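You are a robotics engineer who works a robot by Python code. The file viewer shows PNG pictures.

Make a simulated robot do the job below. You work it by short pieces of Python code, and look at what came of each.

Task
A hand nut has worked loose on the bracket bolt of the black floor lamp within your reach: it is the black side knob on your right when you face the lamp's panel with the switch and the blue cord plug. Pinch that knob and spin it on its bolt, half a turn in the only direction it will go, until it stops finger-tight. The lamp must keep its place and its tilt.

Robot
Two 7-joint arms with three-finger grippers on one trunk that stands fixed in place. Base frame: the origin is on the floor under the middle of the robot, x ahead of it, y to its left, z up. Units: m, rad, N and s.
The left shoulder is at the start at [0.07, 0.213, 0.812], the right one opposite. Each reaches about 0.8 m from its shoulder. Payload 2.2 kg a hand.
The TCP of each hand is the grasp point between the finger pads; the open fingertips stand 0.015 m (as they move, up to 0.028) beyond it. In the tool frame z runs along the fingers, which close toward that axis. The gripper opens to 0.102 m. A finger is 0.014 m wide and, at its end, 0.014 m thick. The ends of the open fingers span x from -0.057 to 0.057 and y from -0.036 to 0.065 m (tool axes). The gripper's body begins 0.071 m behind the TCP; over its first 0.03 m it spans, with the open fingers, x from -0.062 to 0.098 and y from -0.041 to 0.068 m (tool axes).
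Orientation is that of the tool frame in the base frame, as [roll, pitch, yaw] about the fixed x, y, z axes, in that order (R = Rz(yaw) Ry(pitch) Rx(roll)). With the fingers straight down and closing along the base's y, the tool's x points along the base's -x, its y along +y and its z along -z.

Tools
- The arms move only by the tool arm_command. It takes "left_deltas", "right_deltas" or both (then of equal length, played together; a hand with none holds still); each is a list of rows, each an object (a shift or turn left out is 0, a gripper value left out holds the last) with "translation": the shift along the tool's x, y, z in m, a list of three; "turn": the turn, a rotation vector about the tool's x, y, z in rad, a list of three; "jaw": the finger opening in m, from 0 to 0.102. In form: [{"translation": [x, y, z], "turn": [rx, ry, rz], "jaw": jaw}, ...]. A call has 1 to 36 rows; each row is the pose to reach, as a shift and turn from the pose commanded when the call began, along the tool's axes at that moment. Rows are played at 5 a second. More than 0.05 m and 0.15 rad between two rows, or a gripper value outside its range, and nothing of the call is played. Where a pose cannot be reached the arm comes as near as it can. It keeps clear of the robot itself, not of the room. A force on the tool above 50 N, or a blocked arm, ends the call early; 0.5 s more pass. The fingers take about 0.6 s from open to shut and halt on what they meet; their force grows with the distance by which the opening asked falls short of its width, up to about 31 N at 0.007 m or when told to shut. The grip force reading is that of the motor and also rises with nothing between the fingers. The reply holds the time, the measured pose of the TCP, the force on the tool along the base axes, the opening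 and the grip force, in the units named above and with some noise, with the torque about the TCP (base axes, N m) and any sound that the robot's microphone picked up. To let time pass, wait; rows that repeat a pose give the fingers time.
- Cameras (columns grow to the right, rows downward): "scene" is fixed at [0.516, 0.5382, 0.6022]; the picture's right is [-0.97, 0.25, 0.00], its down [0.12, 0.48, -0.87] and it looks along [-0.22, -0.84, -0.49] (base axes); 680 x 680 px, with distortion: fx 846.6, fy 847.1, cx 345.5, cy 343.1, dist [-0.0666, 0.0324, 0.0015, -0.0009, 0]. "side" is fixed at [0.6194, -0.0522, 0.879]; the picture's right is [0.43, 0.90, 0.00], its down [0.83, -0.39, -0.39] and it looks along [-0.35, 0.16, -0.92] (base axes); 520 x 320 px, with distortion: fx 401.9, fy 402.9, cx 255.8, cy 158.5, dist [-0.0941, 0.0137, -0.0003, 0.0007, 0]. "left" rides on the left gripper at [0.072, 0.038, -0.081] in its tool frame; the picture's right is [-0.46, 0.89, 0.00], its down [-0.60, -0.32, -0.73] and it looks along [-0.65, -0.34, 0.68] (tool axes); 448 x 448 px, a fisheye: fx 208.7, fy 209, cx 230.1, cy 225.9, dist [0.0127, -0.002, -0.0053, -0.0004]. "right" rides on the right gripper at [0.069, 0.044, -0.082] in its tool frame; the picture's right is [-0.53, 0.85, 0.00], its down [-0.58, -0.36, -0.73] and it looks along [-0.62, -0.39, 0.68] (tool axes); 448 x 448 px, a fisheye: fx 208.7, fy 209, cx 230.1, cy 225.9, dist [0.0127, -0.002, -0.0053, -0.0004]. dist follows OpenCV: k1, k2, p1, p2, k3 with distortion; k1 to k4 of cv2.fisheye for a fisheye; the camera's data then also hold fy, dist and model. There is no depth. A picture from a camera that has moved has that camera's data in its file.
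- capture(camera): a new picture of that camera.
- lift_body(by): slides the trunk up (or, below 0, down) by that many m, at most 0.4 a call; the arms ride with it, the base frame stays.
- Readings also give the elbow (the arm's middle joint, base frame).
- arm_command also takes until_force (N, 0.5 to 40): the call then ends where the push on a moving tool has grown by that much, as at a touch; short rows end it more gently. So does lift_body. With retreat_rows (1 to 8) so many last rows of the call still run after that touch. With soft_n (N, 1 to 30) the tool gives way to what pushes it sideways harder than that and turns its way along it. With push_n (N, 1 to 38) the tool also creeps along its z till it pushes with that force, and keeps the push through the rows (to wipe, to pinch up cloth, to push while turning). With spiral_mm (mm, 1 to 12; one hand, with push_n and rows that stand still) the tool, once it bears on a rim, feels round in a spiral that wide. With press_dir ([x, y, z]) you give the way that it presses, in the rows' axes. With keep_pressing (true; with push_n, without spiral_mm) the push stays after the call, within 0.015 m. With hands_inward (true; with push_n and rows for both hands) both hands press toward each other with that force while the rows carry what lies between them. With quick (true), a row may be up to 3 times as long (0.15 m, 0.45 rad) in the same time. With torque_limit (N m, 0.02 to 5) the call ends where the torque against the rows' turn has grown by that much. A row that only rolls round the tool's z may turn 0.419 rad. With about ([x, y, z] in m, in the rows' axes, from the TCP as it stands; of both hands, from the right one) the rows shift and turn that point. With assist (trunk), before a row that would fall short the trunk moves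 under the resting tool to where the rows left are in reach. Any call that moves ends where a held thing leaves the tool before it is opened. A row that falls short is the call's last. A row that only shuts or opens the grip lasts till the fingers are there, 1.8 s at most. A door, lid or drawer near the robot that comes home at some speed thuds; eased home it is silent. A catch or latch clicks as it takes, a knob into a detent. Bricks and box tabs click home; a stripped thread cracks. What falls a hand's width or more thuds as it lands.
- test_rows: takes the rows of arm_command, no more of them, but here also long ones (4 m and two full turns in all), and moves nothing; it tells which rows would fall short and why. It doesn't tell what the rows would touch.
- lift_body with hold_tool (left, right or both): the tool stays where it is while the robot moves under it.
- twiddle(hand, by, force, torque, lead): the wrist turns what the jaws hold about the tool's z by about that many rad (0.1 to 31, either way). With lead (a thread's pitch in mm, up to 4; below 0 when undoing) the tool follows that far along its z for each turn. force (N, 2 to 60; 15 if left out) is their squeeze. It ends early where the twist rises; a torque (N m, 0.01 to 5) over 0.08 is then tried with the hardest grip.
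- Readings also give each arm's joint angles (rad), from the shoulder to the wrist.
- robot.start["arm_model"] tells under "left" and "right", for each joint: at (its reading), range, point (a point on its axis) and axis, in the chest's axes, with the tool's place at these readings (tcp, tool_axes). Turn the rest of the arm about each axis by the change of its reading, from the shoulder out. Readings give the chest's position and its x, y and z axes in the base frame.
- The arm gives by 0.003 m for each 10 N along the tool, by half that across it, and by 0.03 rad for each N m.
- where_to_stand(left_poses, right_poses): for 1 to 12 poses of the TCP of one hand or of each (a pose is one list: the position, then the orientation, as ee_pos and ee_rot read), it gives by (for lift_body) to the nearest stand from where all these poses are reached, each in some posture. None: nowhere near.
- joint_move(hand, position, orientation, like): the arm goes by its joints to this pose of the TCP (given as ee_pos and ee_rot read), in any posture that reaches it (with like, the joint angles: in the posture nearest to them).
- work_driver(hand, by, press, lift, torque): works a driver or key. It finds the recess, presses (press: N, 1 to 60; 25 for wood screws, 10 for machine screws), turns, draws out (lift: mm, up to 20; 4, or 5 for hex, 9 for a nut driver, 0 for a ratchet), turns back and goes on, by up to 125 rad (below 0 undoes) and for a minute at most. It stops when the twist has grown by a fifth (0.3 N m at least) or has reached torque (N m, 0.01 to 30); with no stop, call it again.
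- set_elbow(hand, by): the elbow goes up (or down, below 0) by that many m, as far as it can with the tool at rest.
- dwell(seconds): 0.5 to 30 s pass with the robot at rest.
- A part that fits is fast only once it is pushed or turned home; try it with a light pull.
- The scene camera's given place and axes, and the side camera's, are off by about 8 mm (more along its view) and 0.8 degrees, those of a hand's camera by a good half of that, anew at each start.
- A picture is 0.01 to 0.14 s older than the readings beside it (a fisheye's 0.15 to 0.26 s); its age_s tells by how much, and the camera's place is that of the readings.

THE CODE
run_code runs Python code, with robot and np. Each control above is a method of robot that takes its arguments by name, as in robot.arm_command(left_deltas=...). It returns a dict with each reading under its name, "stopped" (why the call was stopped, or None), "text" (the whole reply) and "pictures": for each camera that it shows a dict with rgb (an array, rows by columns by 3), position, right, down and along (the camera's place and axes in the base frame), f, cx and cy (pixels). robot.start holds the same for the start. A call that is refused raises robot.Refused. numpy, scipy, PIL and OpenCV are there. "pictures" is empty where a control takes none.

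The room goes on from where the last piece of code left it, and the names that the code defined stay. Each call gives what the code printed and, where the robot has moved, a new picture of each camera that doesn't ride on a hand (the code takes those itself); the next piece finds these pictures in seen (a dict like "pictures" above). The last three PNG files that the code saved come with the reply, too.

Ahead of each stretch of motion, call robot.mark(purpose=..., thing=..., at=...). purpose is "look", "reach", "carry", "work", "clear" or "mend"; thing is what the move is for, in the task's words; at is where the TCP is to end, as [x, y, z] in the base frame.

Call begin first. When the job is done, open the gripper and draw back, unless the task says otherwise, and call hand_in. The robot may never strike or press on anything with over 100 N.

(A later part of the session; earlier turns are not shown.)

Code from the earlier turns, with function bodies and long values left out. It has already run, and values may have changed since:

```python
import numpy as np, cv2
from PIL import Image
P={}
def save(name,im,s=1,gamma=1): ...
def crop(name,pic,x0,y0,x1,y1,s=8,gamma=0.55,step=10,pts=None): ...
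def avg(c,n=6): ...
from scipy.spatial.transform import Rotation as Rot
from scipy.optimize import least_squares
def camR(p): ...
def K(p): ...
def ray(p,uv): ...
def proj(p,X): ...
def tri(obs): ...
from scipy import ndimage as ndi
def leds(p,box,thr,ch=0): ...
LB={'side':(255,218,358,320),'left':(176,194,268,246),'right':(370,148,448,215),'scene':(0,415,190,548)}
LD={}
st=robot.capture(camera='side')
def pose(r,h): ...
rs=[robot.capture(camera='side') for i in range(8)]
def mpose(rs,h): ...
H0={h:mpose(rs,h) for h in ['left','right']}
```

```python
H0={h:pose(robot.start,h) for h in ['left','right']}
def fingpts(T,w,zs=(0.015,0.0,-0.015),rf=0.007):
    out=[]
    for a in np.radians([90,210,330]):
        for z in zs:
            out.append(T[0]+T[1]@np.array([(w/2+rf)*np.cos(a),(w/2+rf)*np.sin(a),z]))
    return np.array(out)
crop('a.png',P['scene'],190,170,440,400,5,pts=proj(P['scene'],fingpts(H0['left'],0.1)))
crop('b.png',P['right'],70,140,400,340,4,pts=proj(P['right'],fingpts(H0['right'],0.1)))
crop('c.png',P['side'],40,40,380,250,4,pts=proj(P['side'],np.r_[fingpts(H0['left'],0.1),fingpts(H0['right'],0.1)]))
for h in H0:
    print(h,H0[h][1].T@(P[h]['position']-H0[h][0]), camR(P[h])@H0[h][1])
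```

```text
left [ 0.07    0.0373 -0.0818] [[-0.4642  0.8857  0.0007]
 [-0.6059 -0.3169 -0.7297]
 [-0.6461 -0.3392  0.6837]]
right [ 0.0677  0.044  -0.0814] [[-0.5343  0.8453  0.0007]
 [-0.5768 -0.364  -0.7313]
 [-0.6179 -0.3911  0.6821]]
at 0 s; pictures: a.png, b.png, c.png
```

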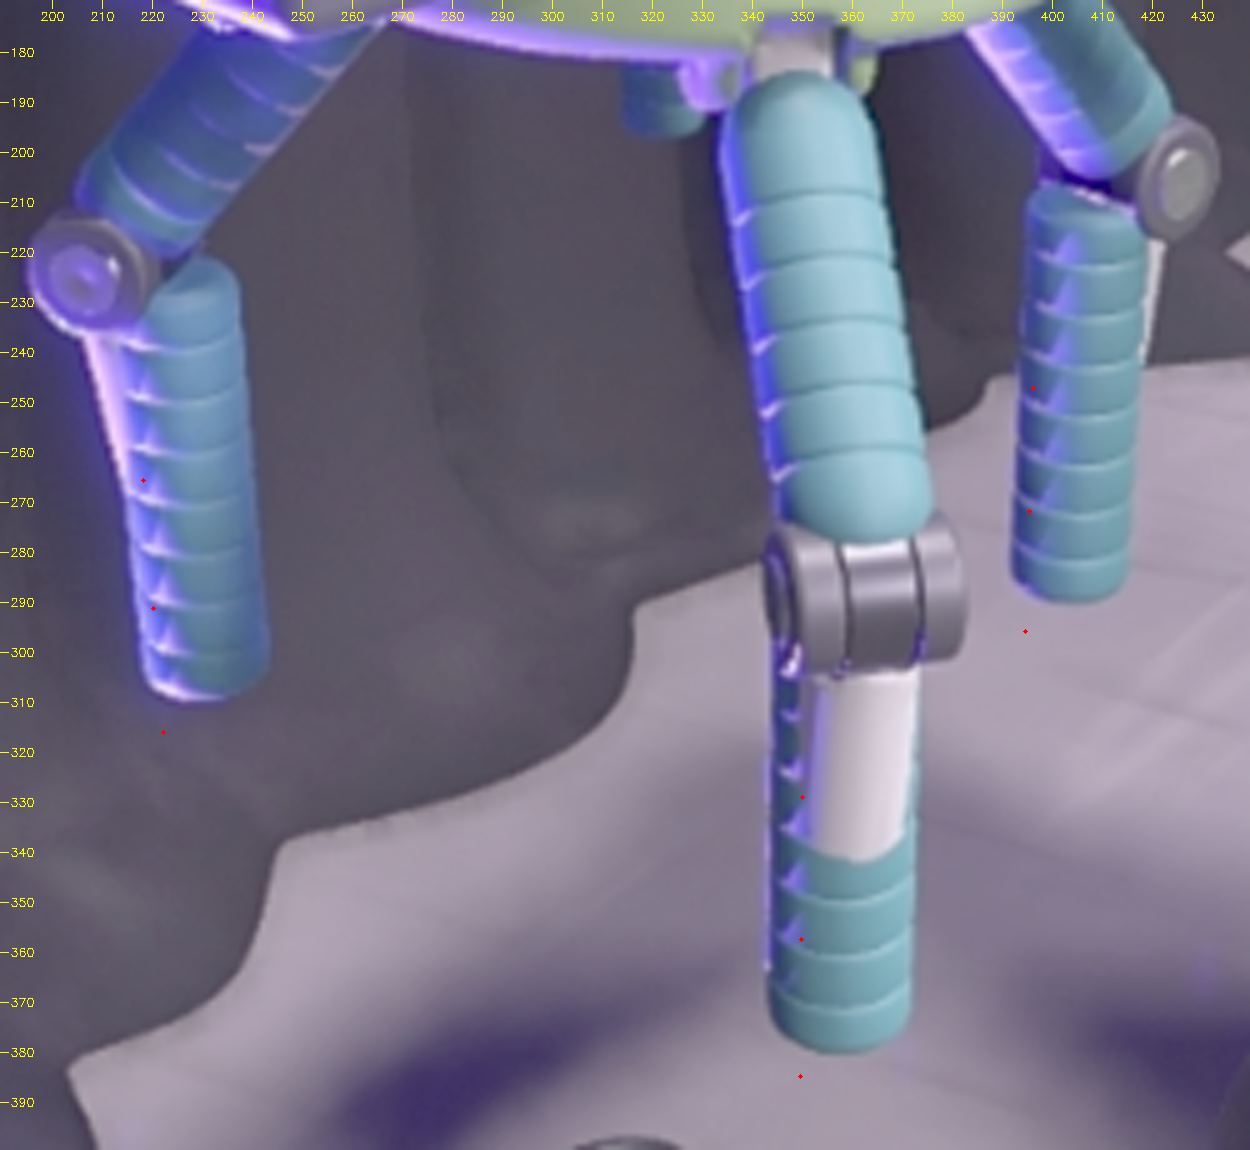

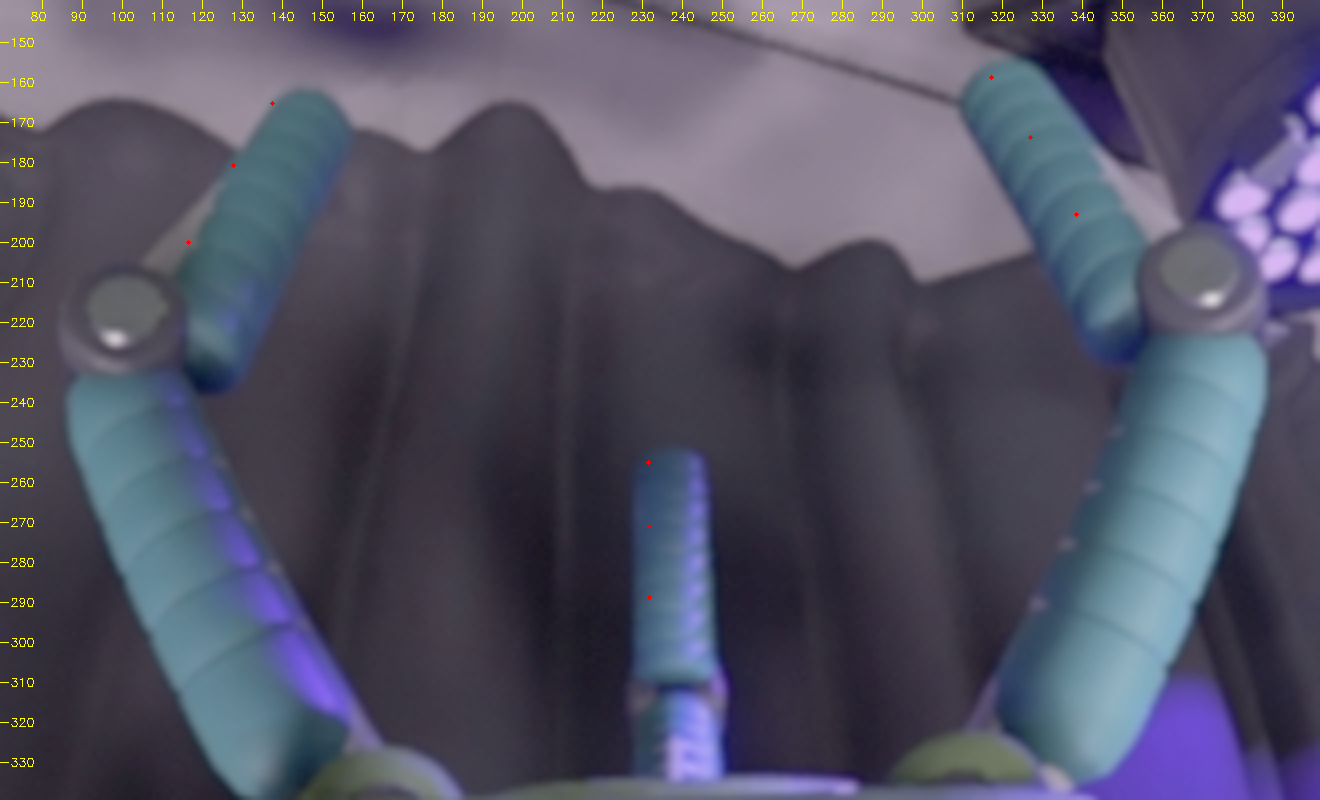

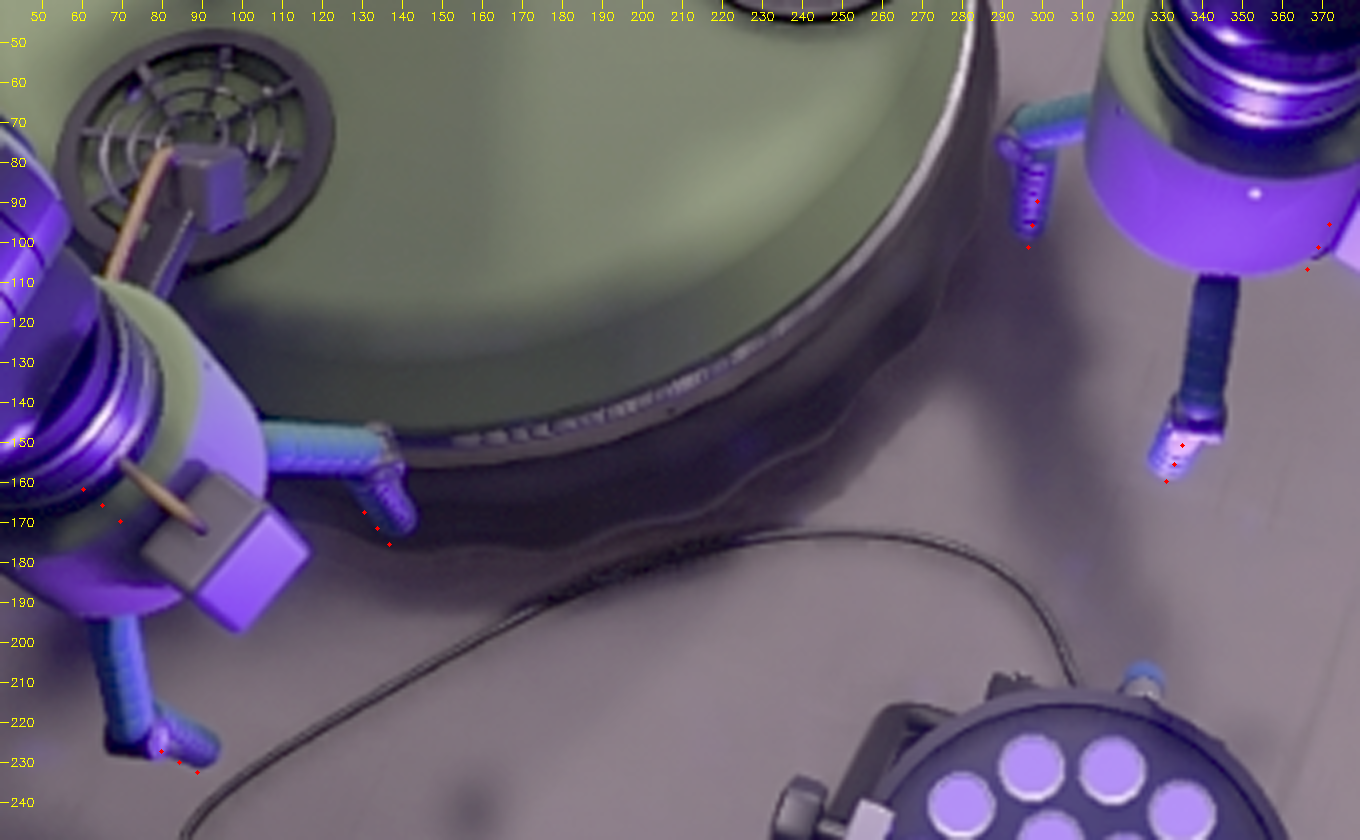

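```python
crop('b.png',P['left'],70,140,400,340,4,pts=proj(P['left'],fingpts(H0['left'],0.1)))
def adj(p,d):
    q=dict(p); R=camR(p); R2=Rot.from_rotvec(d[3:6]).as_matrix()@R
    q['position']=p['position']+R.T@d[:3]; q['right'],q['down'],q['along']=R2
    return q
def ledmodel(l):
    # l: centre(3), yaw of bolt, tilt, r1, r2, a1, a2
    yaw,tilt=l[3],l[4]
    a=np.array([np.cos(yaw),np.sin(yaw),0]); f=np.array([np.sin(yaw),-np.cos(yaw),0]); z=np.array([0,0,1.])
    n=np.cos(tilt)*z+np.sin(tilt)*f; g=np.cos(tilt)*f-np.sin(tilt)*z
    pts=[l[:3]]
    for k in range(6): t=l[7]+k*np.pi/3; pts.append(l[:3]+l[5]*(np.cos(t)*a+np.sin(t)*g))
    for k in range(12): t=l[8]+k*np.pi/6; pts.append(l[:3]+l[6]*(np.cos(t)*a+np.sin(t)*g))
    return np.array(pts),a,n,g
l0=np.array([0.5805,0.0496,0.2332,0.84,0.25,0.031,0.0625,0.0,0.0])
def match(c,p,l,skip=()):
    uv=proj(p,ledmodel(l)[0]); cen={'side':(306.8,270.7),'left':(220.9,223.1),'right':(409.5,185),'scene':(78.4,475.5)}[c]
    uv=uv-uv[0]+cen
    out=[]
    for d in LD[c]:
        e=np.linalg.norm(uv-d[:2],axis=1); i=e.argmin(); out.append((i,d[:2],e[i]))
    return out
for c in P: print(c,[(i,round(e,1)) for i,_,e in match(c,P[c],l0)])
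```

```text
scene [(np.int64(13), np.float64(2.3)), (np.int64(12), np.float64(1.2)), (np.int64(14), np.float64(4.4)), (np.int64(11), np.float64(3.0)), (np.int64(4), np.float64(1.1)), (np.int64(3), np.float64(1.5)), (np.int64(15), np.float64(5.7)), (np.int64(10), np.float64(4.7)), (np.int64(5), np.float64(2.7)), (np.int64(0), np.float64(0.0)), (np.int64(2), np.float64(2.5)), (np.int64(16), np.float64(5.6)), (np.int64(9), np.float64(12.6)), (np.int64(6), np.float64(2.0)), (np.int64(1), np.float64(1.2)), (np.int64(8), np.float64(15.3)), (np.int64(17), np.float64(3.7)), (np.int64(7), np.float64(3.7)), (np.int64(18), np.float64(1.5))]
side [(np.int64(15), np.float64(0.7)), (np.int64(16), np.float64(0.7)), (np.int64(14), np.float64(0.8)), (np.int64(17), np.float64(0.8)), (np.int64(13), np.float64(16.7)), (np.int64(5), np.float64(0.4)), (np.int64(6), np.float64(0.2)), (np.int64(13), np.float64(0.8)), (np.int64(18), np.float64(0.7)), (np.int64(4), np.float64(0.3)), (np.int64(0), np.float64(0.0)), (np.int64(1), np.float64(0.3)), (np.int64(12), np.float64(0.8)), (np.int64(7), np.float64(0.7)), (np.int64(3), np.float64(0.3)), (np.int64(2), np.float64(0.3)), (np.int64(11), np.float64(0.7)), (np.int64(8), np.float64(0.6)), (np.int64(10), np.float64(0.7)), (np.int64(9), np.float64(0.5))]
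left [(np.int64(15), np.float64(2.0)), (np.int64(16), np.float64(0.9)), (np.int64(14), np.float64(2.0)), (np.int64(17), np.float64(0.5)), (np.int64(5), np.float64(0.8)), (np.int64(13), np.float64(1.4)), (np.int64(6), np.float64(0.3)), (np.int64(4), np.float64(1.0)), (np.int64(18), np.float64(1.4)), (np.int64(0), np.float64(0.0)), (np.int64(12), np.float64(0.8)), (np.int64(1), np.float64(1.1)), (np.int64(3), np.float64(0.6)), (np.int64(7), np.float64(1.9)), (np.int64(2), np.float64(0.7)), (np.int64(11), np.float64(0.8)), (np.int64(8), np.float64(2.3)), (np.int64(10), np.float64(1.4)), (np.int64(9), np.float64(1.1))]
right [(np.int64(15), np.float64(1.4)), (np.int64(16), np.float64(1.7)), (np.int64(14), np.float64(1.0)), (np.int64(17), np.float64(1.7)), (np.int64(5), np.float64(0.5)), (np.int64(6), np.float64(0.6)), (np.int64(4), np.float64(0.4)), (np.int64(18), np.float64(1.1)), (np.int64(0), np.float64(0.0)), (np.int64(1), np.float64(0.2)), (np.int64(12), np.float64(1.5)), (np.int64(3), np.float64(0.8)), (np.int64(7), np.float64(0.6)), (np.int64(2), np.float64(0.5)), (np.int64(11), np.float64(4.0)), (np.int64(8), np.float64(0.5)), (np.int64(10), np.float64(2.3)), (np.int64(9), np.float64(1.1))]
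at 0 s; pictures: b.png
```

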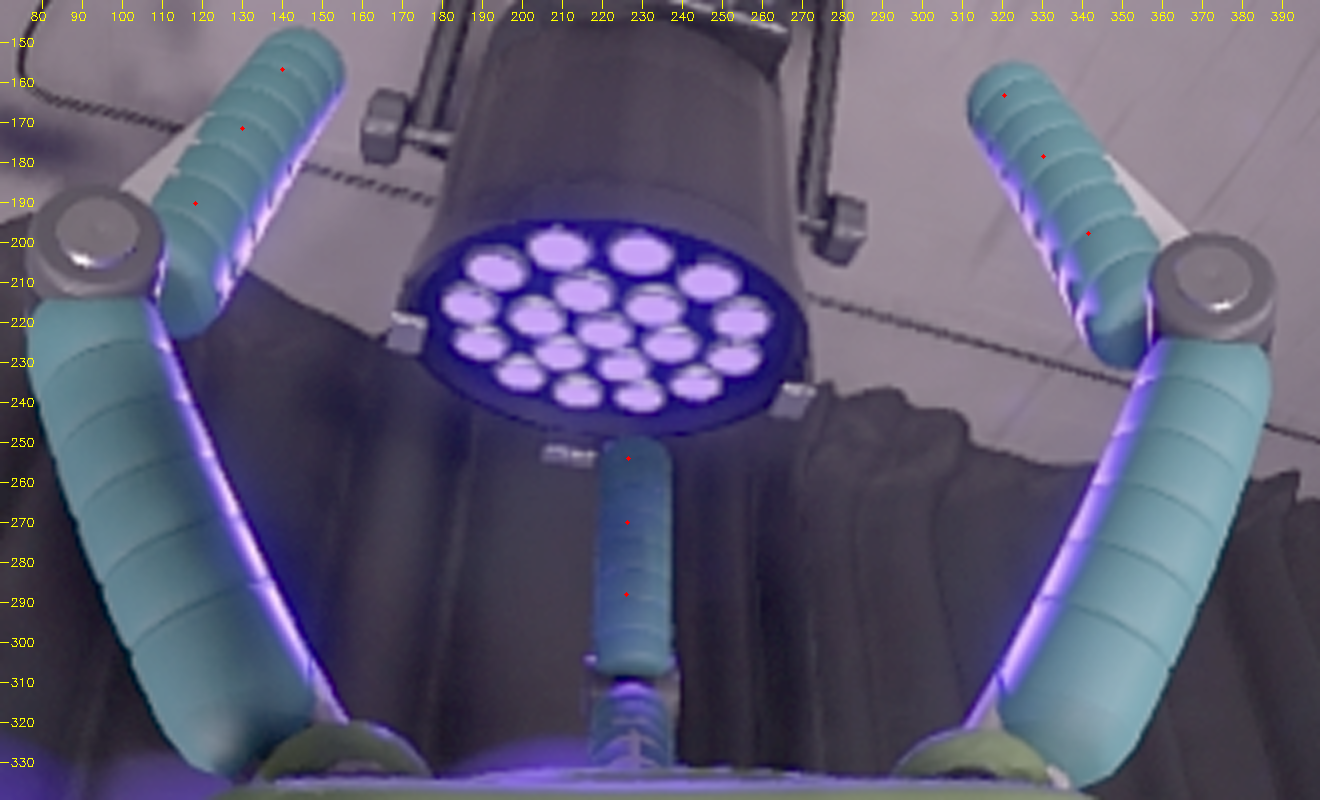

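```python
cams=['scene','side','left','right']
M={c:[(i,uv) for i,uv,e in match(c,P[c],l0) if e<7 and not (c=='right' and i in(11,12,10))] for c in cams}
tips=[('scene','left',1,(231.5,304)),('scene','left',0,(358,374)),('scene','left',2,(403.5,285)),
('right','right',2,(148,167.5)),('right','right',0,(320.5,160.5)),('right','right',1,(237,255.5)),
('left','left',2,(145.5,152.5)),('left','left',0,(321,161.5)),('left','left',1,(228.5,253)),
('side','left',2,(296.5,96.5)),('side','left',1,(331,156)),('side','right',0,(140.5,170)),('side','right',1,(91,227.5))]
def unpack(x):
    D={c:x[6*i:6*i+6] for i,c in enumerate(cams)}; return D,x[24:33],x[33:]
def knobs(l,e):
    pts,a,n,g=ledmodel(l); c=l[:3]-n*e[0]
    return c-a*e[1],c+a*e[2]
def res(x):
    D,l,e=unpack(x); Q={c:adj(P[c],D[c]) for c in cams}; r=[]
    pts=ledmodel(l)[0]
    for c in cams:
        uv=proj(Q[c],pts)
        for i,o in M[c]: r+=list((uv[i]-o)/0.6)
        s=1 if c in('scene','side') else .6
        r+=list(D[c][:3]/(np.array([.004,.004,.007])*s))+list(D[c][3:]/(0.009*s))
    for c,h,i,o in tips:
        r+=list((proj(Q[c],fingpts(H0[h],0.1,zs=(e[3],),rf=e[4])[i])[0]-o)/(1.2 if c!='scene' else 1.8))
    k1,k2=knobs(l,e)
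    for c,k,o in [('side',k1,(238.8,244.8)),('left',k1,(165.2,171.2)),('right',k1,(341,128)),('side',k2,(370,286)),('left',k2,(279.5,197))]:
        r+=list((proj(Q[c],k)[0]-o)/1.0)
    r+=[(e[3]-.015)/.002,(e[4]-.007)/.001]
    return np.array(r)
x0=np.r_[np.zeros(24),l0,.09,.122,.122,.015,.007]
S=least_squares(res,x0,x_scale=0.01)
D,l,e=unpack(S.x); print(S.cost,D,l,e,knobs(l,e),np.degrees(l[3:5]))
print(np.round(S.fun[-38:],1))
C=np.linalg.inv(S.jac.T@S.jac); print(np.sqrt(np.diag(C))[18:])
Q={c:adj(P[c],D[c]) for c in cams}
k1,k2=knobs(l,e); _,ax,nn,gg=ledmodel(l)
def ring(c,a,r,n=24):
    u=np.cross(a,[0,0,1.]);u/=np.linalg.norm(u);v=np.cross(a,u)
    t=np.linspace(0,2*np.pi,n,endpoint=False); return c+r*(np.outer(np.cos(t),u)+np.outer(np.sin(t),v))
kp=np.r_[ring(k1-ax*.009,ax,.021),ring(k1+ax*.009,ax,.021)]
a=crop('a.png',Q['side'],220,225,270,275,12,pts=proj(Q['side'],kp))
b=crop('a.png',Q['left'],145,145,195,195,12,pts=proj(Q['left'],kp))
c=crop('a.png',Q['right'],318,103,368,153,12,pts=proj(Q['right'],kp))
d=crop('a.png',Q['scene'],175,440,275,540,6,pts=proj(Q['scene'],kp))
Image.fromarray(np.vstack([np.hstack([a,b]),np.hstack([c,d])])).save('a.png')
```

```text
21.392917929219536 {'scene': array([ 0.0005,  0.0029, -0.0095,  0.0091,  0.0111,  0.0097]), 'side': array([ 0.0004,  0.003 , -0.001 ,  0.0089,  0.0037, -0.0031]), 'left': array([-0.0015,  0.0013, -0.0032, -0.001 , -0.0001,  0.006 ]), 'right': array([-0.004 , -0.0003, -0.0063, -0.0036,  0.002 , -0.0037])} [0.5879 0.0493 0.2264 0.8204 0.2134 0.0311 0.0621 0.0006 0.0001] [0.0957 0.1252 0.1241 0.0165 0.0081] (array([ 0.4877, -0.0285,  0.1328]), array([0.6577, 0.1539, 0.1328])) [47.0052 12.2292]
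[ 0.2  0.3  0.1 -0.1  0.3  0.6 -0.5 -0.  -0.   0.8 -0.  -0.9 -0.7  1.1
  0.7  0.2 -0.1 -1.2  0.4 -0.6  0.7 -0.8 -0.9  0.1  0.1  0.5 -0.2  0.3
  0.1  0.4  0.1 -0.4  0.1  0.5 -0.3 -0.1  0.7  1.1]
[0.0007 0.0012 0.0015 0.0042 0.0034 0.0027 0.0009 0.0008 0.0019 0.0075
 0.0044 0.0002 0.0003 0.0092 0.0077 0.0018 0.0013 0.0017 0.0014 0.0004]
at 0 s; pictures: a.png
```

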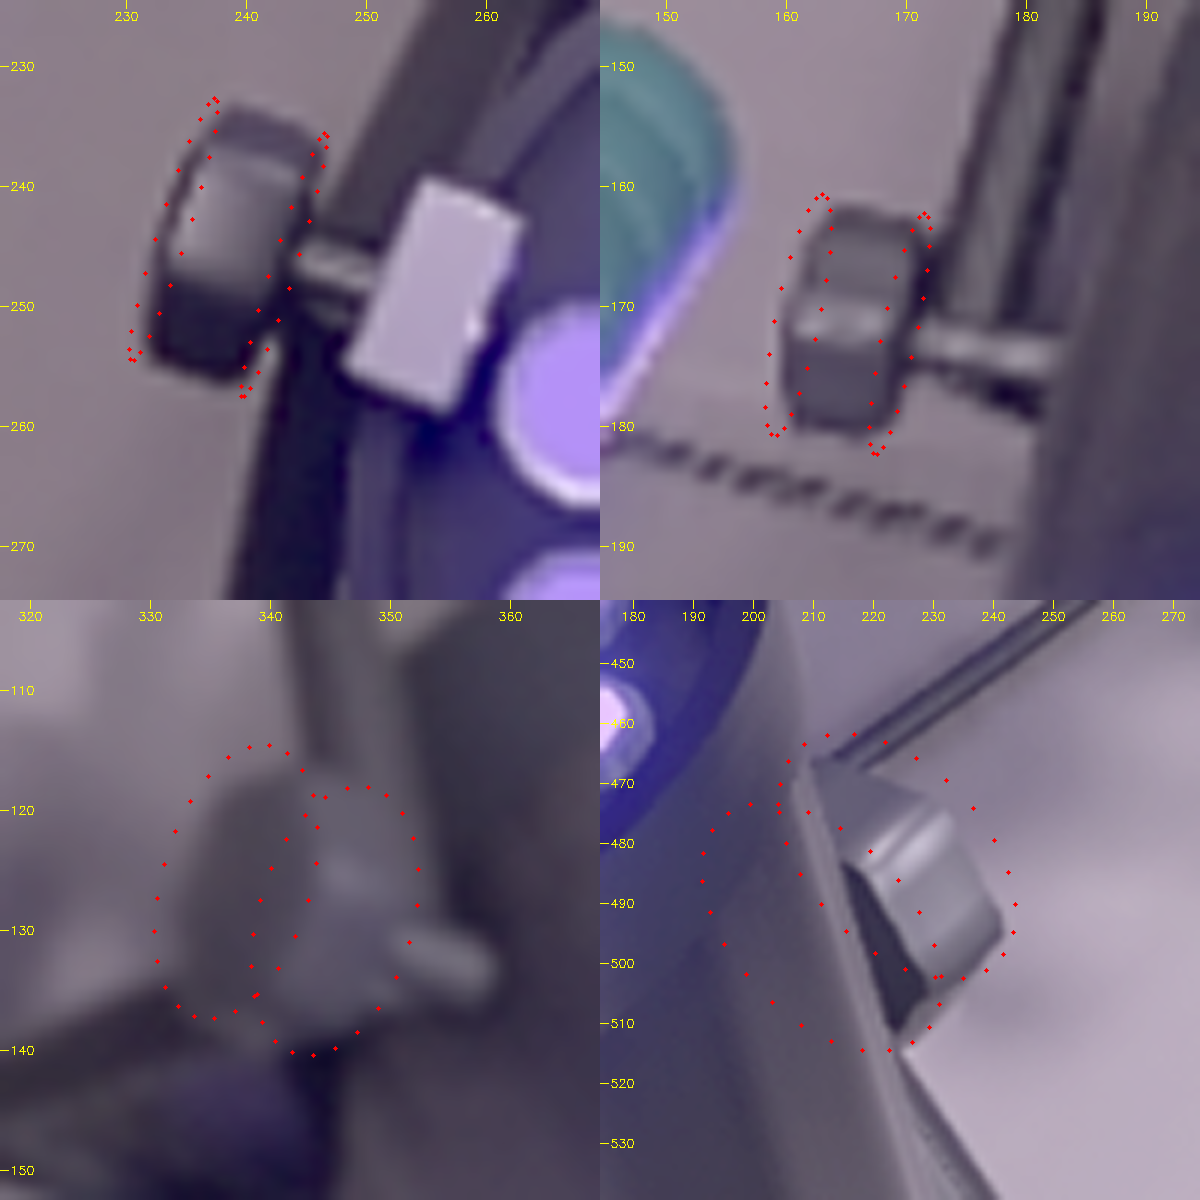

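```python
def onz(p,uv,z):
    d=ray(p,uv); return p['position']+d*(z-p['position'][2])/d[2]
for z in [0,0.1,0.15,0.2,0.25]:
    print(z,[np.round(np.hypot(*onz(Q['side'],uv,z)[:2]),3) for uv in [(150,155),(200,146),(250,118),(281,60)]],[np.round(np.hypot(*onz(Q['side'],uv,z)[:2]),3) for uv in [(180,178),(230,163),(270,128),(289,60)]])
def Rtool(phi,a=None):
    # phi=0: hand camera (33 deg from tool x) straight up
    a=ax if a is None else a
    up=np.array([0,0,1.]);up=up-a*(a@up);up/=np.linalg.norm(up)
    R=np.c_[up,np.cross(a,up),a]
    return R@Rot.from_rotvec([0,0,phi-np.radians(32.5)]).as_matrix()
def eul(R): return list(Rot.from_matrix(R).as_euler('xyz'))
pg=k1-ax*0.022
poses=[list(pg)+eul(Rtool(ph)) for ph in np.radians([-100,-50,0,50,100])]+[list(pg-ax*.06)+eul(Rtool(np.radians(-100)))]
print(robot.where_to_stand(right_poses=poses))
for p_ in poses: print(robot.where_to_stand(right_poses=[p_])['text'])
```

```text
0 [np.float64(0.22), np.float64(0.209), np.float64(0.232), np.float64(0.285)] [np.float64(0.277), np.float64(0.282), np.float64(0.288), np.float64(0.306)]
0.1 [np.float64(0.259), np.float64(0.257), np.float64(0.265), np.float64(0.274)] [np.float64(0.315), np.float64(0.32), np.float64(0.314), np.float64(0.292)]
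0.15 [np.float64(0.28), np.float64(0.28), np.float64(0.283), np.float64(0.275)] [np.float64(0.335), np.float64(0.339), np.float64(0.329), np.float64(0.292)]
0.2 [np.float64(0.301), np.float64(0.304), np.float64(0.303), np.float64(0.281)] [np.float64(0.354), np.float64(0.358), np.float64(0.345), np.float64(0.297)]
0.25 [np.float64(0.323), np.float64(0.327), np.float64(0.324), np.float64(0.292)] [np.float64(0.374), np.float64(0.378), np.float64(0.362), np.float64(0.306)]
{'stopped': None, 'text': 'by: None', 'by': None, 'pictures': {}}
by: -0.3
by: -0.3
by: -0.3
by: -0.3
by: -0.3
by: None
at 0 s; pictures: scene, side
```

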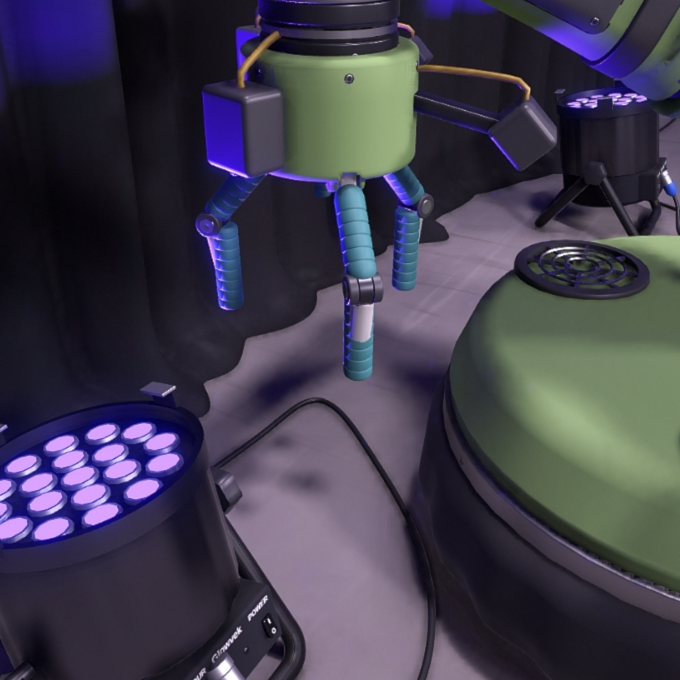

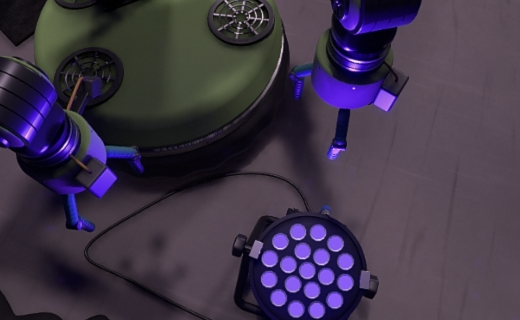

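```python
AM=robot.start['arm_model']
def fk(h,q,chest):
    m=AM[h]; R=np.eye(3); t=np.zeros(3); pts=[];axs=[]
    for i in range(7):
        p=np.array(m['point'][i]); a=np.array(m['axis'][i]); a=a/np.linalg.norm(a)
        pts.append(R@p+t+chest); axs.append(R@a)
        Ri=Rot.from_rotvec(a*(q[i]-m['at'][i])).as_matrix()
        t=t+R@(p-Ri@p); R=R@Ri
    return R@np.array(m['tcp'])+t+chest, R@np.array(m['tool_axes']).T, np.array(pts), np.array(axs)
ch0=np.array(robot.start['chest position'])
for h in ['left','right']: print(fk(h,robot.start[h+'_joint angles'],ch0)[:2])
def ik(h,p,R,chest,q0,w=0.002):
    lo,hi=np.array(AM[h]['range']).T
    def f(q):
        a,b,_,_=fk(h,q,chest); return np.r_[a-p,0.3*Rot.from_matrix(b@R.T).as_rotvec(),w*(q-q0)]
    s=least_squares(f,np.clip(q0,lo+1e-3,hi-1e-3),bounds=(lo,hi)); return s.x,np.linalg.norm(s.fun[:6])
qr0=np.array(robot.start['right_joint angles']); ql0=np.array(robot.start['left_joint angles'])
rng=np.random.default_rng(0)
lo,hi=np.array(AM['right']['range']).T
for by in [-0.25,-0.3,-0.35]:
    print('by',by)
    for k in range(10):
        q,er=ik('right',pg,Rtool(0),ch0+[0,0,by],rng.uniform(lo,hi),w=0.0003)
        if er<.003: print(np.round(q,2),round(er,4),fk('right',q,ch0+[0,0,by])[2][[3,5]].round(3).tolist())
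for d in [0.02,0.03,0.04,0.05,0.06]:
    print(d,[robot.where_to_stand(right_poses=[list(pg-ax*d)+eul(Rtool(np.radians(ph)))])['by'] for ph in [-100,0,100]])
```

```text
(array([0.4298, 0.1526, 0.4021]), array([[-1.    , -0.    ,  0.0014],
       [-0.    ,  1.    , -0.0003],
       [-0.0014, -0.0003, -1.    ]]))
(array([ 0.3744, -0.1767,  0.3713]), array([[-1.    , -0.0018,  0.0004],
       [-0.0018,  1.    ,  0.0002],
       [-0.0004,  0.0002, -1.    ]]))
by -0.25
[ 0.02  0.32 -0.54  1.28 -0.48  0.56 -3.  ] 0.0 [[0.102, -0.294, 0.271], [0.327, -0.201, 0.133]]
[ 0.04 -0.4   0.59  1.28 -1.82  1.29 -2.61] 0.0 [[0.106, -0.11, 0.279], [0.327, -0.201, 0.133]]
[ 0.04 -0.4   0.59  1.28 -1.82  1.29 -2.61] 0.0 [[0.106, -0.11, 0.279], [0.327, -0.201, 0.133]]
[ 0.11  0.43 -0.77  1.28 -0.05  0.53  3.  ] 0.0 [[0.124, -0.321, 0.283], [0.327, -0.201, 0.133]]
[-0.03 -0.27  0.36  1.28 -1.63  1.13 -2.59] 0.0 [[0.089, -0.142, 0.268], [0.327, -0.201, 0.133]]
[-0.06 -0.15  0.18  1.28 -1.47  1.   -2.59] 0.0 [[0.08, -0.172, 0.262], [0.327, -0.201, 0.133]]
[ 0.54  0.59 -1.58  1.28 -2.09 -0.74 -0.79] 0.0 [[0.208, -0.357, 0.333], [0.327, -0.201, 0.133]]
[ 0.06  0.37 -0.65  1.28  2.86 -0.54  0.01] 0.0 [[0.112, -0.307, 0.277], [0.327, -0.201, 0.133]]
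by -0.3
[ 0.61  0.7  -1.6   1.54 -1.9  -0.66 -0.96] 0.0 [[0.213, -0.387, 0.308], [0.327, -0.201, 0.133]]
[ 0.16  0.58 -0.89  1.54 -2.86 -0.36 -0.35] 0.0 [[0.131, -0.36, 0.253], [0.327, -0.201, 0.133]]
[-0.06 -0.4   0.44  1.54  1.31 -1.23  0.74] 0.0 [[0.081, -0.107, 0.228], [0.327, -0.201, 0.133]]
[-0.06 -0.4   0.44  1.54  1.31 -1.23  0.74] 0.0 [[0.081, -0.107, 0.228], [0.327, -0.201, 0.133]]
[-0.01  0.41 -0.56  1.54 -0.55  0.4  -2.85] 0.0 [[0.093, -0.321, 0.229], [0.327, -0.201, 0.133]]
[ 0.89  0.65 -2.02  1.54  1.52  0.9   2.11] 0.0 [[0.262, -0.376, 0.341], [0.327, -0.201, 0.133]]
[-0.04  0.36 -0.48  1.54 -0.74  0.44 -2.71] 0.0 [[0.085, -0.307, 0.224], [0.327, -0.201, 0.133]]
by -0.35
[-0.11 -0.4   0.35  1.75 -1.88  1.21 -2.21] 0.0 [[0.068, -0.105, 0.179], [0.327, -0.201, 0.133]]
[-0.1  -0.4   0.35  1.75  1.26 -1.21  0.93] 0.0 [[0.068, -0.105, 0.179], [0.327, -0.201, 0.133]]
[ 0.14  0.64 -0.83  1.75 -2.83 -0.21 -0.35] 0.0 [[0.125, -0.377, 0.213], [0.327, -0.201, 0.133]]
[-0.12 -0.37  0.31  1.75 -1.86  1.18 -2.2 ] 0.0 [[0.065, -0.113, 0.176], [0.327, -0.201, 0.133]]
[ 0.13  0.64 -0.82  1.75 -2.86 -0.2  -0.32] 0.0 [[0.124, -0.377, 0.212], [0.327, -0.201, 0.133]]
0.02 [-0.3, -0.3, -0.3]
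0.03 [-0.3, -0.3, -0.3]
0.04 [-0.3, -0.3, -0.3]
0.05 [-0.3, -0.3, -0.3]
0.06 [None, -0.3, -0.3]
at 0 s; pictures: scene, side
```

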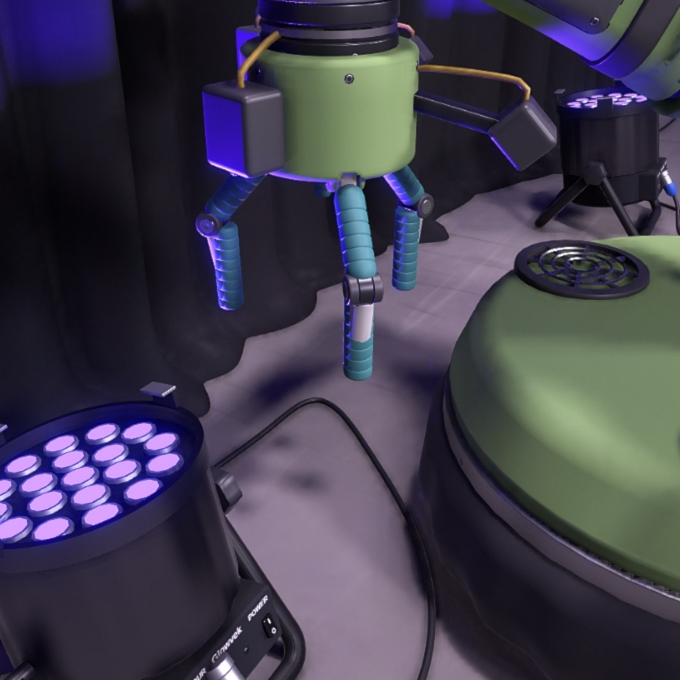

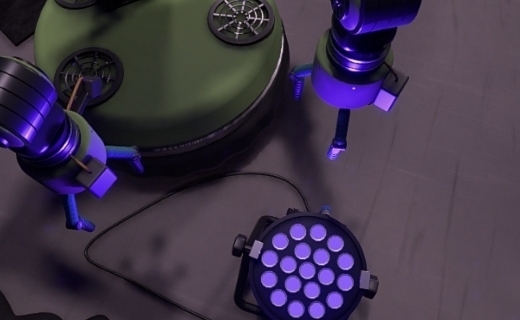

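```python
up=np.array([0,0,1.]); rt=np.cross(ax,up)
def onplane(p,uv,c,n):
    d=ray(p,uv); return p['position']+d*((c-p['position'])@n)/(d@n)
for uv,off in [((230,473),-.008),((242,494),-.008),((212,466),-.008),((217.5,484),.008),((229,504.5),.008),((223.5,513),.008)]:
    X=onplane(Q['scene'],uv,k1+ax*off,ax)-k1; print(uv,np.hypot(X@up,X@rt).round(4),np.degrees(np.arctan2(X@rt,X@up)).round(0))
for uv in [(340,116.5),(343,124),(340,134),(335,137),(332,131),(334,120)]:
    X=onplane(Q['right'],uv,k1-ax*.009,ax)-k1; print(uv,np.hypot(X@up,X@rt).round(4),np.degrees(np.arctan2(X@rt,X@up)).round(0))
# hand camera box outreach (left hand in scene picture)
T=H0['left']; cd=T[1]@np.array([np.cos(np.radians(28)),np.sin(np.radians(28)),0]); n_=np.cross(cd,up)
for uv in [(557,139),(519,170),(490,133),(528,99)]:
    X=T[1].T@(onplane(Q['scene'],uv,T[0],n_)-T[0]); print(uv,X,np.hypot(*X[:2]))
# cord and plug
for uv in [(85,252),(130,212),(170,192),(215,176),(260,174),(300,195),(120,275),(200,318)]: print(uv,onz(Q['side'],uv,0.004))
print(tri([(Q['side'],(325.5,208)),(Q['left'],(250,123)),(Q['right'],(405,93))]))
```

```text
(230, 473) 0.0168 -30.0
(242, 494) 0.0201 -102.0
(212, 466) 0.018 36.0
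(217.5, 484) 0.0151 -28.0
(229, 504.5) 0.0181 -105.0
(223.5, 513) 0.0201 -148.0
(340, 116.5) 0.0178 -100.0
(343, 124) 0.0183 -34.0
(340, 134) 0.0207 21.0
(335, 137) 0.0202 64.0
(332, 131) 0.0163 121.0
(334, 120) 0.018 -163.0
(557, 139) [ 0.0946  0.0504 -0.0911] 0.10714868239776848
(519, 170) [ 0.0808  0.043  -0.075 ] 0.09152978612129509
(490, 133) [ 0.0676  0.036  -0.0914] 0.07659433158287375
(528, 99) [ 0.0814  0.0434 -0.1083] 0.0922769470296298
(85, 252) [ 0.3364 -0.3379  0.004 ]
(130, 212) [ 0.2931 -0.2163  0.004 ]
(170, 192) [ 0.2877 -0.1166  0.004 ]
(215, 176) [ 0.2961 -0.0079  0.004 ]
(260, 174) [0.3363 0.0884 0.004 ]
(300, 195) [0.4209 0.1486 0.004 ]
(120, 275) [ 0.4157 -0.2819  0.004 ]
(200, 318) [ 0.5674 -0.1585  0.004 ]
(array([0.4897, 0.1607, 0.0929]), [array([-0.1,  1. ]), array([-0.5, -0.4]), array([ 0.7, -0.3])])
at 0 s; pictures: none, as the robot has not moved
```

```python
def enh(p,x0,y0,x1,y1,s):
    im=p['rgb'][y0:y1,x0:x1].astype(float).mean(2)
    im=cv2.resize(im,None,fx=s,fy=s,interpolation=cv2.INTER_LANCZOS4)
    lo_,hi_=np.percentile(im,[1,97]); return (255*np.clip((im-lo_)/(hi_-lo_),0,1)**0.7).astype(np.uint8)
Pr=avg('right',16); Ps=avg('scene',16)
Image.fromarray(np.hstack([enh(Ps,576,152,616,192,16),enh(Pr,322,108,362,148,16)])).save('a.png')
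```

```text
at 0 s; pictures: a.png
```

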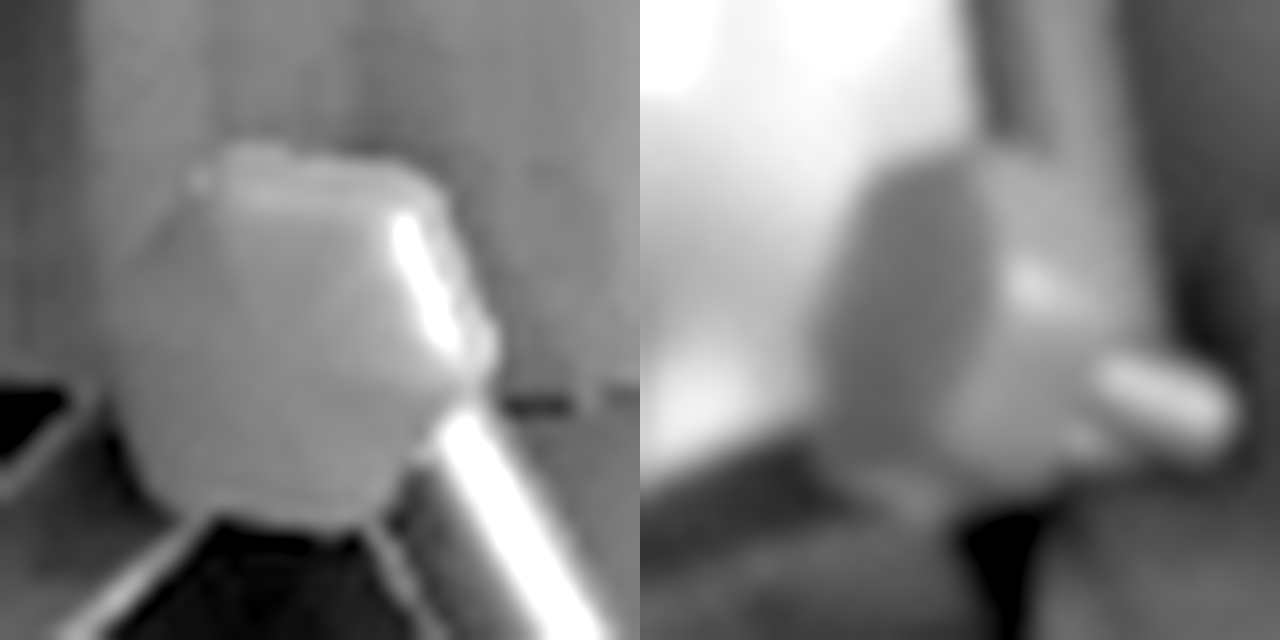

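```python
from scipy.spatial.transform import Slerp
def rows_from(T0,poses,jaws=None):
    out=[]
    for i,(p,R) in enumerate(poses):
        d={'translation':[float(v) for v in T0[1].T@(p-T0[0])],'turn':[float(v) for v in Rot.from_matrix(T0[1].T@R).as_rotvec()]}
        if jaws is not None: d['jaw']=float(jaws[i])
        out.append(d)
    return out
def line(T0,T1,n,ease=True):
    sl=Slerp([0,1],Rot.from_matrix([T0[1],T1[1]])); out=[]
    for i in range(1,n+1):
        s=i/n
        if ease: s=0.5*s+0.5*(0.5-0.5*np.cos(np.pi*s))
        out.append((T0[0]+s*(T1[0]-T0[0]),sl(s).as_matrix()))
    return out
BY=-0.28
TL=H0['left']
print(robot.test_rows(left_deltas=rows_from(TL,line(TL,(TL[0]+[0,0,-BY],TL[1]),14,False)))['text'])
PH0=np.radians(-182)
pre=pg-ax*0.04
T1=(pre+[0,0,-BY],Rtool(PH0))
print(Rot.from_matrix(H0['right'][1].T@T1[1]).magnitude())
print(robot.test_rows(right_deltas=rows_from(H0['right'],line(H0['right'],T1,20)))['text'])
q=qr0.copy()
for p_,R_ in line(H0['right'],T1,20):
    q,er=ik('right',p_,R_,ch0,q); print(q.round(2),round(er,4),fk('right',q,ch0)[2][3].round(3))
q=ql0.copy()
for p_,R_ in line(TL,(TL[0]+[0,0,-BY],TL[1]),7,False):
    q,er=ik('left',p_,R_,ch0,q); print(q.round(2),round(er,4),fk('left',q,ch0)[2][3].round(3))
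```

```text
every row is in reach
2.010748442200992
every row is in reach
[ 0.29  0.6  -0.74  1.95  0.61 -1.68  0.79] 0.0 [ 0.164 -0.368  0.569]
[ 0.27  0.62 -0.75  1.99  0.57 -1.64  0.77] 0.0 [ 0.16  -0.372  0.569]
[ 0.25  0.63 -0.77  2.02  0.52 -1.58  0.76] 0.0 [ 0.154 -0.376  0.57 ]
[ 0.23  0.65 -0.79  2.06  0.46 -1.52  0.74] 0.0 [ 0.148 -0.381  0.571]
[ 0.21  0.68 -0.81  2.09  0.4  -1.44  0.72] 0.0 [ 0.141 -0.387  0.573]
[ 0.18  0.7  -0.82  2.12  0.32 -1.34  0.69] 0.0 [ 0.133 -0.392  0.575]
[ 0.15  0.72 -0.84  2.13  0.23 -1.24  0.67] 0.0 [ 0.125 -0.397  0.577]
[ 0.11  0.75 -0.86  2.14  0.14 -1.12  0.66] 0.0 [ 0.116 -0.402  0.579]
[ 0.08  0.76 -0.87  2.13  0.04 -0.99  0.64] 0.0 [ 0.108 -0.406  0.581]
[ 0.04  0.77 -0.87  2.11 -0.07 -0.85  0.64] 0.0 [ 0.1   -0.409  0.582]
[ 0.01  0.77 -0.87  2.07 -0.18 -0.7   0.64] 0.0 [ 0.092 -0.409  0.581]
[-0.03  0.76 -0.84  2.02 -0.3  -0.55  0.64] 0.0 [ 0.083 -0.406  0.578]
[-0.08  0.73 -0.79  1.97 -0.42 -0.39  0.64] 0.0 [ 0.073 -0.399  0.572]
[-0.12  0.68 -0.71  1.9  -0.52 -0.23  0.62] 0.0 [ 0.062 -0.388  0.564]
[-0.16  0.61 -0.62  1.83 -0.59 -0.06  0.58] 0.0 [ 0.052 -0.372  0.554]
[-0.18  0.54 -0.55  1.76 -0.62  0.1   0.51] 0.0 [ 0.047 -0.357  0.546]
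[-0.18  0.49 -0.5   1.69 -0.64  0.24  0.44] 0.0 [ 0.047 -0.344  0.539]
[-0.17  0.45 -0.46  1.63 -0.64  0.35  0.38] 0.0 [ 0.05  -0.333  0.534]
[-0.15  0.42 -0.44  1.57 -0.64  0.45  0.32] 0.0 [ 0.055 -0.325  0.531]
[-0.13  0.4  -0.43  1.52 -0.64  0.53  0.28] 0.0 [ 0.061 -0.32   0.528]
[ 0.43  0.36 -0.54  1.86  0.57 -2.01  0.67] 0.0001 [0.213 0.305 0.56 ]
[ 0.59  0.49 -0.69  1.92  0.81 -2.01  0.87] 0.0 [0.243 0.339 0.596]
[ 0.76  0.57 -0.79  1.97  1.   -2.01  1.  ] 0.0 [0.267 0.358 0.633]
[ 0.91  0.62 -0.87  1.99  1.17 -2.01  1.1 ] 0.0 [0.287 0.37  0.669]
[ 1.07  0.65 -0.93  2.    1.32 -2.01  1.17] 0.0 [0.302 0.377 0.705]
[ 1.23  0.67 -0.99  1.99  1.46 -2.01  1.21] 0.0 [0.313 0.381 0.742]
[ 1.38  0.68 -1.04  1.96  1.58 -2.01  1.24] 0.0 [0.319 0.383 0.778]
at 0 s; pictures: scene, side
```

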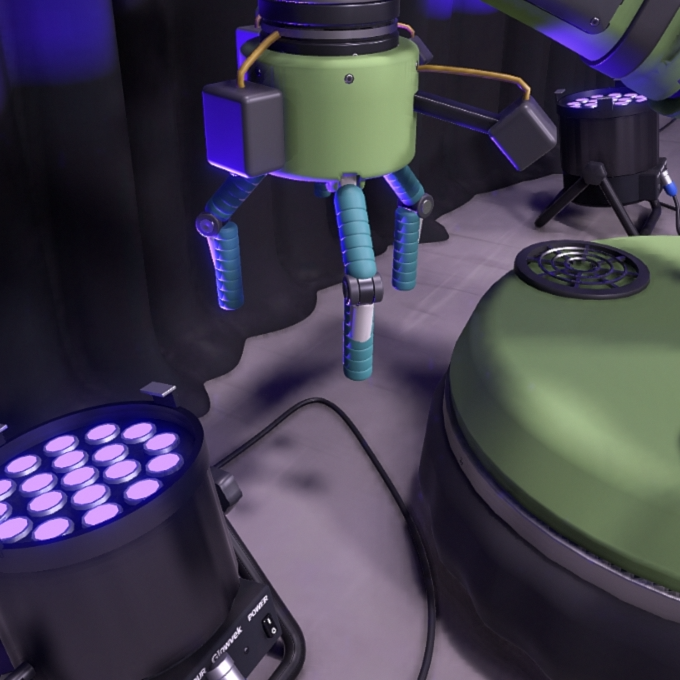

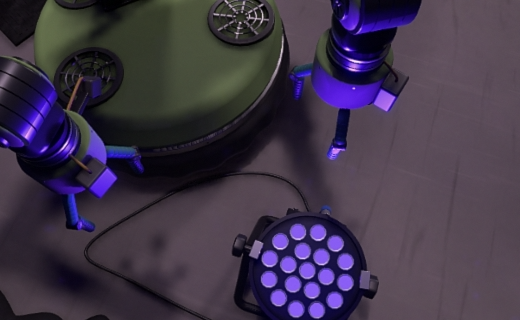

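```python
qg=np.array([0.55,0.68,-1.55,1.4,1.15,0.7,-0.95])
qt,er=ik('right',T1[0],T1[1],ch0,qg); print(qt,er)
for s in np.linspace(0,1,9):
    p_,R_,pts,_=fk('right',qr0+(qt-qr0)*s,ch0); print(round(s,2),p_.round(3),R_[:,2].round(2),(p_+R_@[.09,.057,-.09]).round(3))
def basedist(X):
    # rough profile of the base
    prof=np.array([[.30,0],[.29,.1],[.285,.16],[.26,.21],[.22,.25],[0,.27]])
    pp=np.concatenate([np.linspace(prof[i],prof[i+1],20) for i in range(len(prof)-1)])
    return np.min(np.hypot(pp[:,0]-np.hypot(*X[:2]),pp[:,1]-X[2]))
q=qt.copy()
for p_,ph in [(pre,-182),(pg,-182),(pg,-122),(pg,-62),(pg,-2),(pg,20),(pre,-2)]:
    q,er=ik('right',p_,Rtool(np.radians(ph)),ch0+[0,0,BY],q); pts=fk('right',q,ch0+[0,0,BY])[2]
    print(ph,q.round(2),round(er,4),pts[3].round(3),[round(basedist(pts[3]+s*(pts[5]-pts[3])),3) for s in np.linspace(0,1,5)])
```

```text
[ 0.5303  0.761  -1.5845  1.5206  1.1167  0.7294 -0.923 ] 3.1609216734575365e-06
0.0 [ 0.374 -0.177  0.371] [ 0.  0. -1.] [ 0.284 -0.12   0.461]
0.12 [ 0.391 -0.13   0.354] [ 0.1   0.19 -0.98] [ 0.28  -0.115  0.438]
0.25 [ 0.402 -0.088  0.345] [ 0.18  0.38 -0.91] [ 0.281 -0.111  0.411]
0.38 [ 0.41  -0.054  0.345] [ 0.26  0.54 -0.8 ] [ 0.286 -0.107  0.382]
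0.5 [ 0.417 -0.032  0.35 ] [ 0.33  0.66 -0.67] [ 0.297 -0.103  0.354]
0.62 [ 0.424 -0.022  0.361] [ 0.42  0.75 -0.51] [ 0.314 -0.101  0.331]
0.75 [ 0.432 -0.026  0.376] [ 0.51  0.79 -0.35] [ 0.335 -0.105  0.314]
0.88 [ 0.44  -0.043  0.393] [ 0.6   0.78 -0.17] [ 0.361 -0.117  0.306]
1.0 [ 0.445 -0.074  0.413] [0.68 0.73 0.  ] [ 0.387 -0.142  0.306]
-182 [ 0.53  0.76 -1.58  1.52  1.12  0.73 -0.92] 0.0 [ 0.191 -0.401  0.326] [np.float64(0.218), np.float64(0.173), np.float64(0.134), np.float64(0.103), np.float64(0.09)]
-182 [ 0.57  0.66 -1.57  1.44  1.14  0.68 -0.92] 0.0 [ 0.209 -0.376  0.316] [np.float64(0.2), np.float64(0.16), np.float64(0.126), np.float64(0.102), np.float64(0.096)]
-122 [ 0.64  0.66 -1.68  1.44  1.24  0.74  0.09] 0.0 [ 0.222 -0.375  0.325] [np.float64(0.21), np.float64(0.168), np.float64(0.132), np.float64(0.105), np.float64(0.096)]
-62 [ 0.7   0.65 -1.78  1.44  1.31  0.79  1.12] 0.0 [ 0.232 -0.374  0.331] [np.float64(0.217), np.float64(0.173), np.float64(0.136), np.float64(0.107), np.float64(0.096)]
-2 [ 0.75  0.64 -1.85  1.44  1.36  0.83  2.15] 0.0 [ 0.241 -0.372  0.337] [np.float64(0.223), np.float64(0.178), np.float64(0.139), np.float64(0.108), np.float64(0.096)]
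20 [ 0.76  0.64 -1.88  1.44  1.38  0.84  2.53] 0.0 [ 0.244 -0.371  0.339] [np.float64(0.224), np.float64(0.179), np.float64(0.14), np.float64(0.109), np.float64(0.096)]
-2 [ 0.72  0.74 -1.87  1.52  1.32  0.87  2.15] 0.0 [ 0.224 -0.397  0.345] [np.float64(0.237), np.float64(0.189), np.float64(0.145), np.float64(0.109), np.float64(0.09)]
at 0 s; pictures: none, as the robot has not moved
```

```python
robot.mark(purpose='reach',thing='black side knob on the right of the lamp',at=[float(v) for v in pg])
r=robot.joint_move(hand='right',position=[float(v) for v in T1[0]],orientation=[float(v) for v in eul(T1[1])],like=[float(v) for v in qt])
print(r['text'])
R1=r
PR1=avg('right',4); PL1=avg('left',2)
save('hands.png',np.hstack([PL1['rgb'],PR1['rgb']]),2,0.55)
```

```text
t: 3.9
left_ee_pos: [0.428, 0.1535, 0.4027]
left_ee_rot: [3.141, 0.001, 3.141]
left_force: [-0.2, 0.0, 0.0]
left_ft_torque: [0.0, 0.02, -0.01]
left_width: 0.0998
left_grasp_force: 0.0
left_joint angles: [0.239, -0.01, -0.188, 1.763, 0.038, -2.0, 0.201]
left_elbow: [0.1664, 0.2074, 0.5263]
right_ee_pos: [0.4463, -0.0732, 0.4138]
right_ee_rot: [-1.574, 0.968, -0.758]
right_force: [0.0, 0.3, -0.1]
right_ft_torque: [0.0, 0.02, -0.04]
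right_width: 0.0995
right_grasp_force: 0.1
right_joint angles: [0.506, 0.759, -1.546, 1.518, 1.091, 0.71, -0.911]
right_elbow: [0.1872, -0.4004, 0.6041]
trunk travel left (down, up): [-0.35, 0.59]
chest position: [0.0009, -0.0004, 0.8118]
chest axes: [[1.0, 0.0, 0.0], [0.0, 1.0, 0.0], [0.0, 0.0, 1.0]]
at 4 s; pictures: scene, side, hands.png
```

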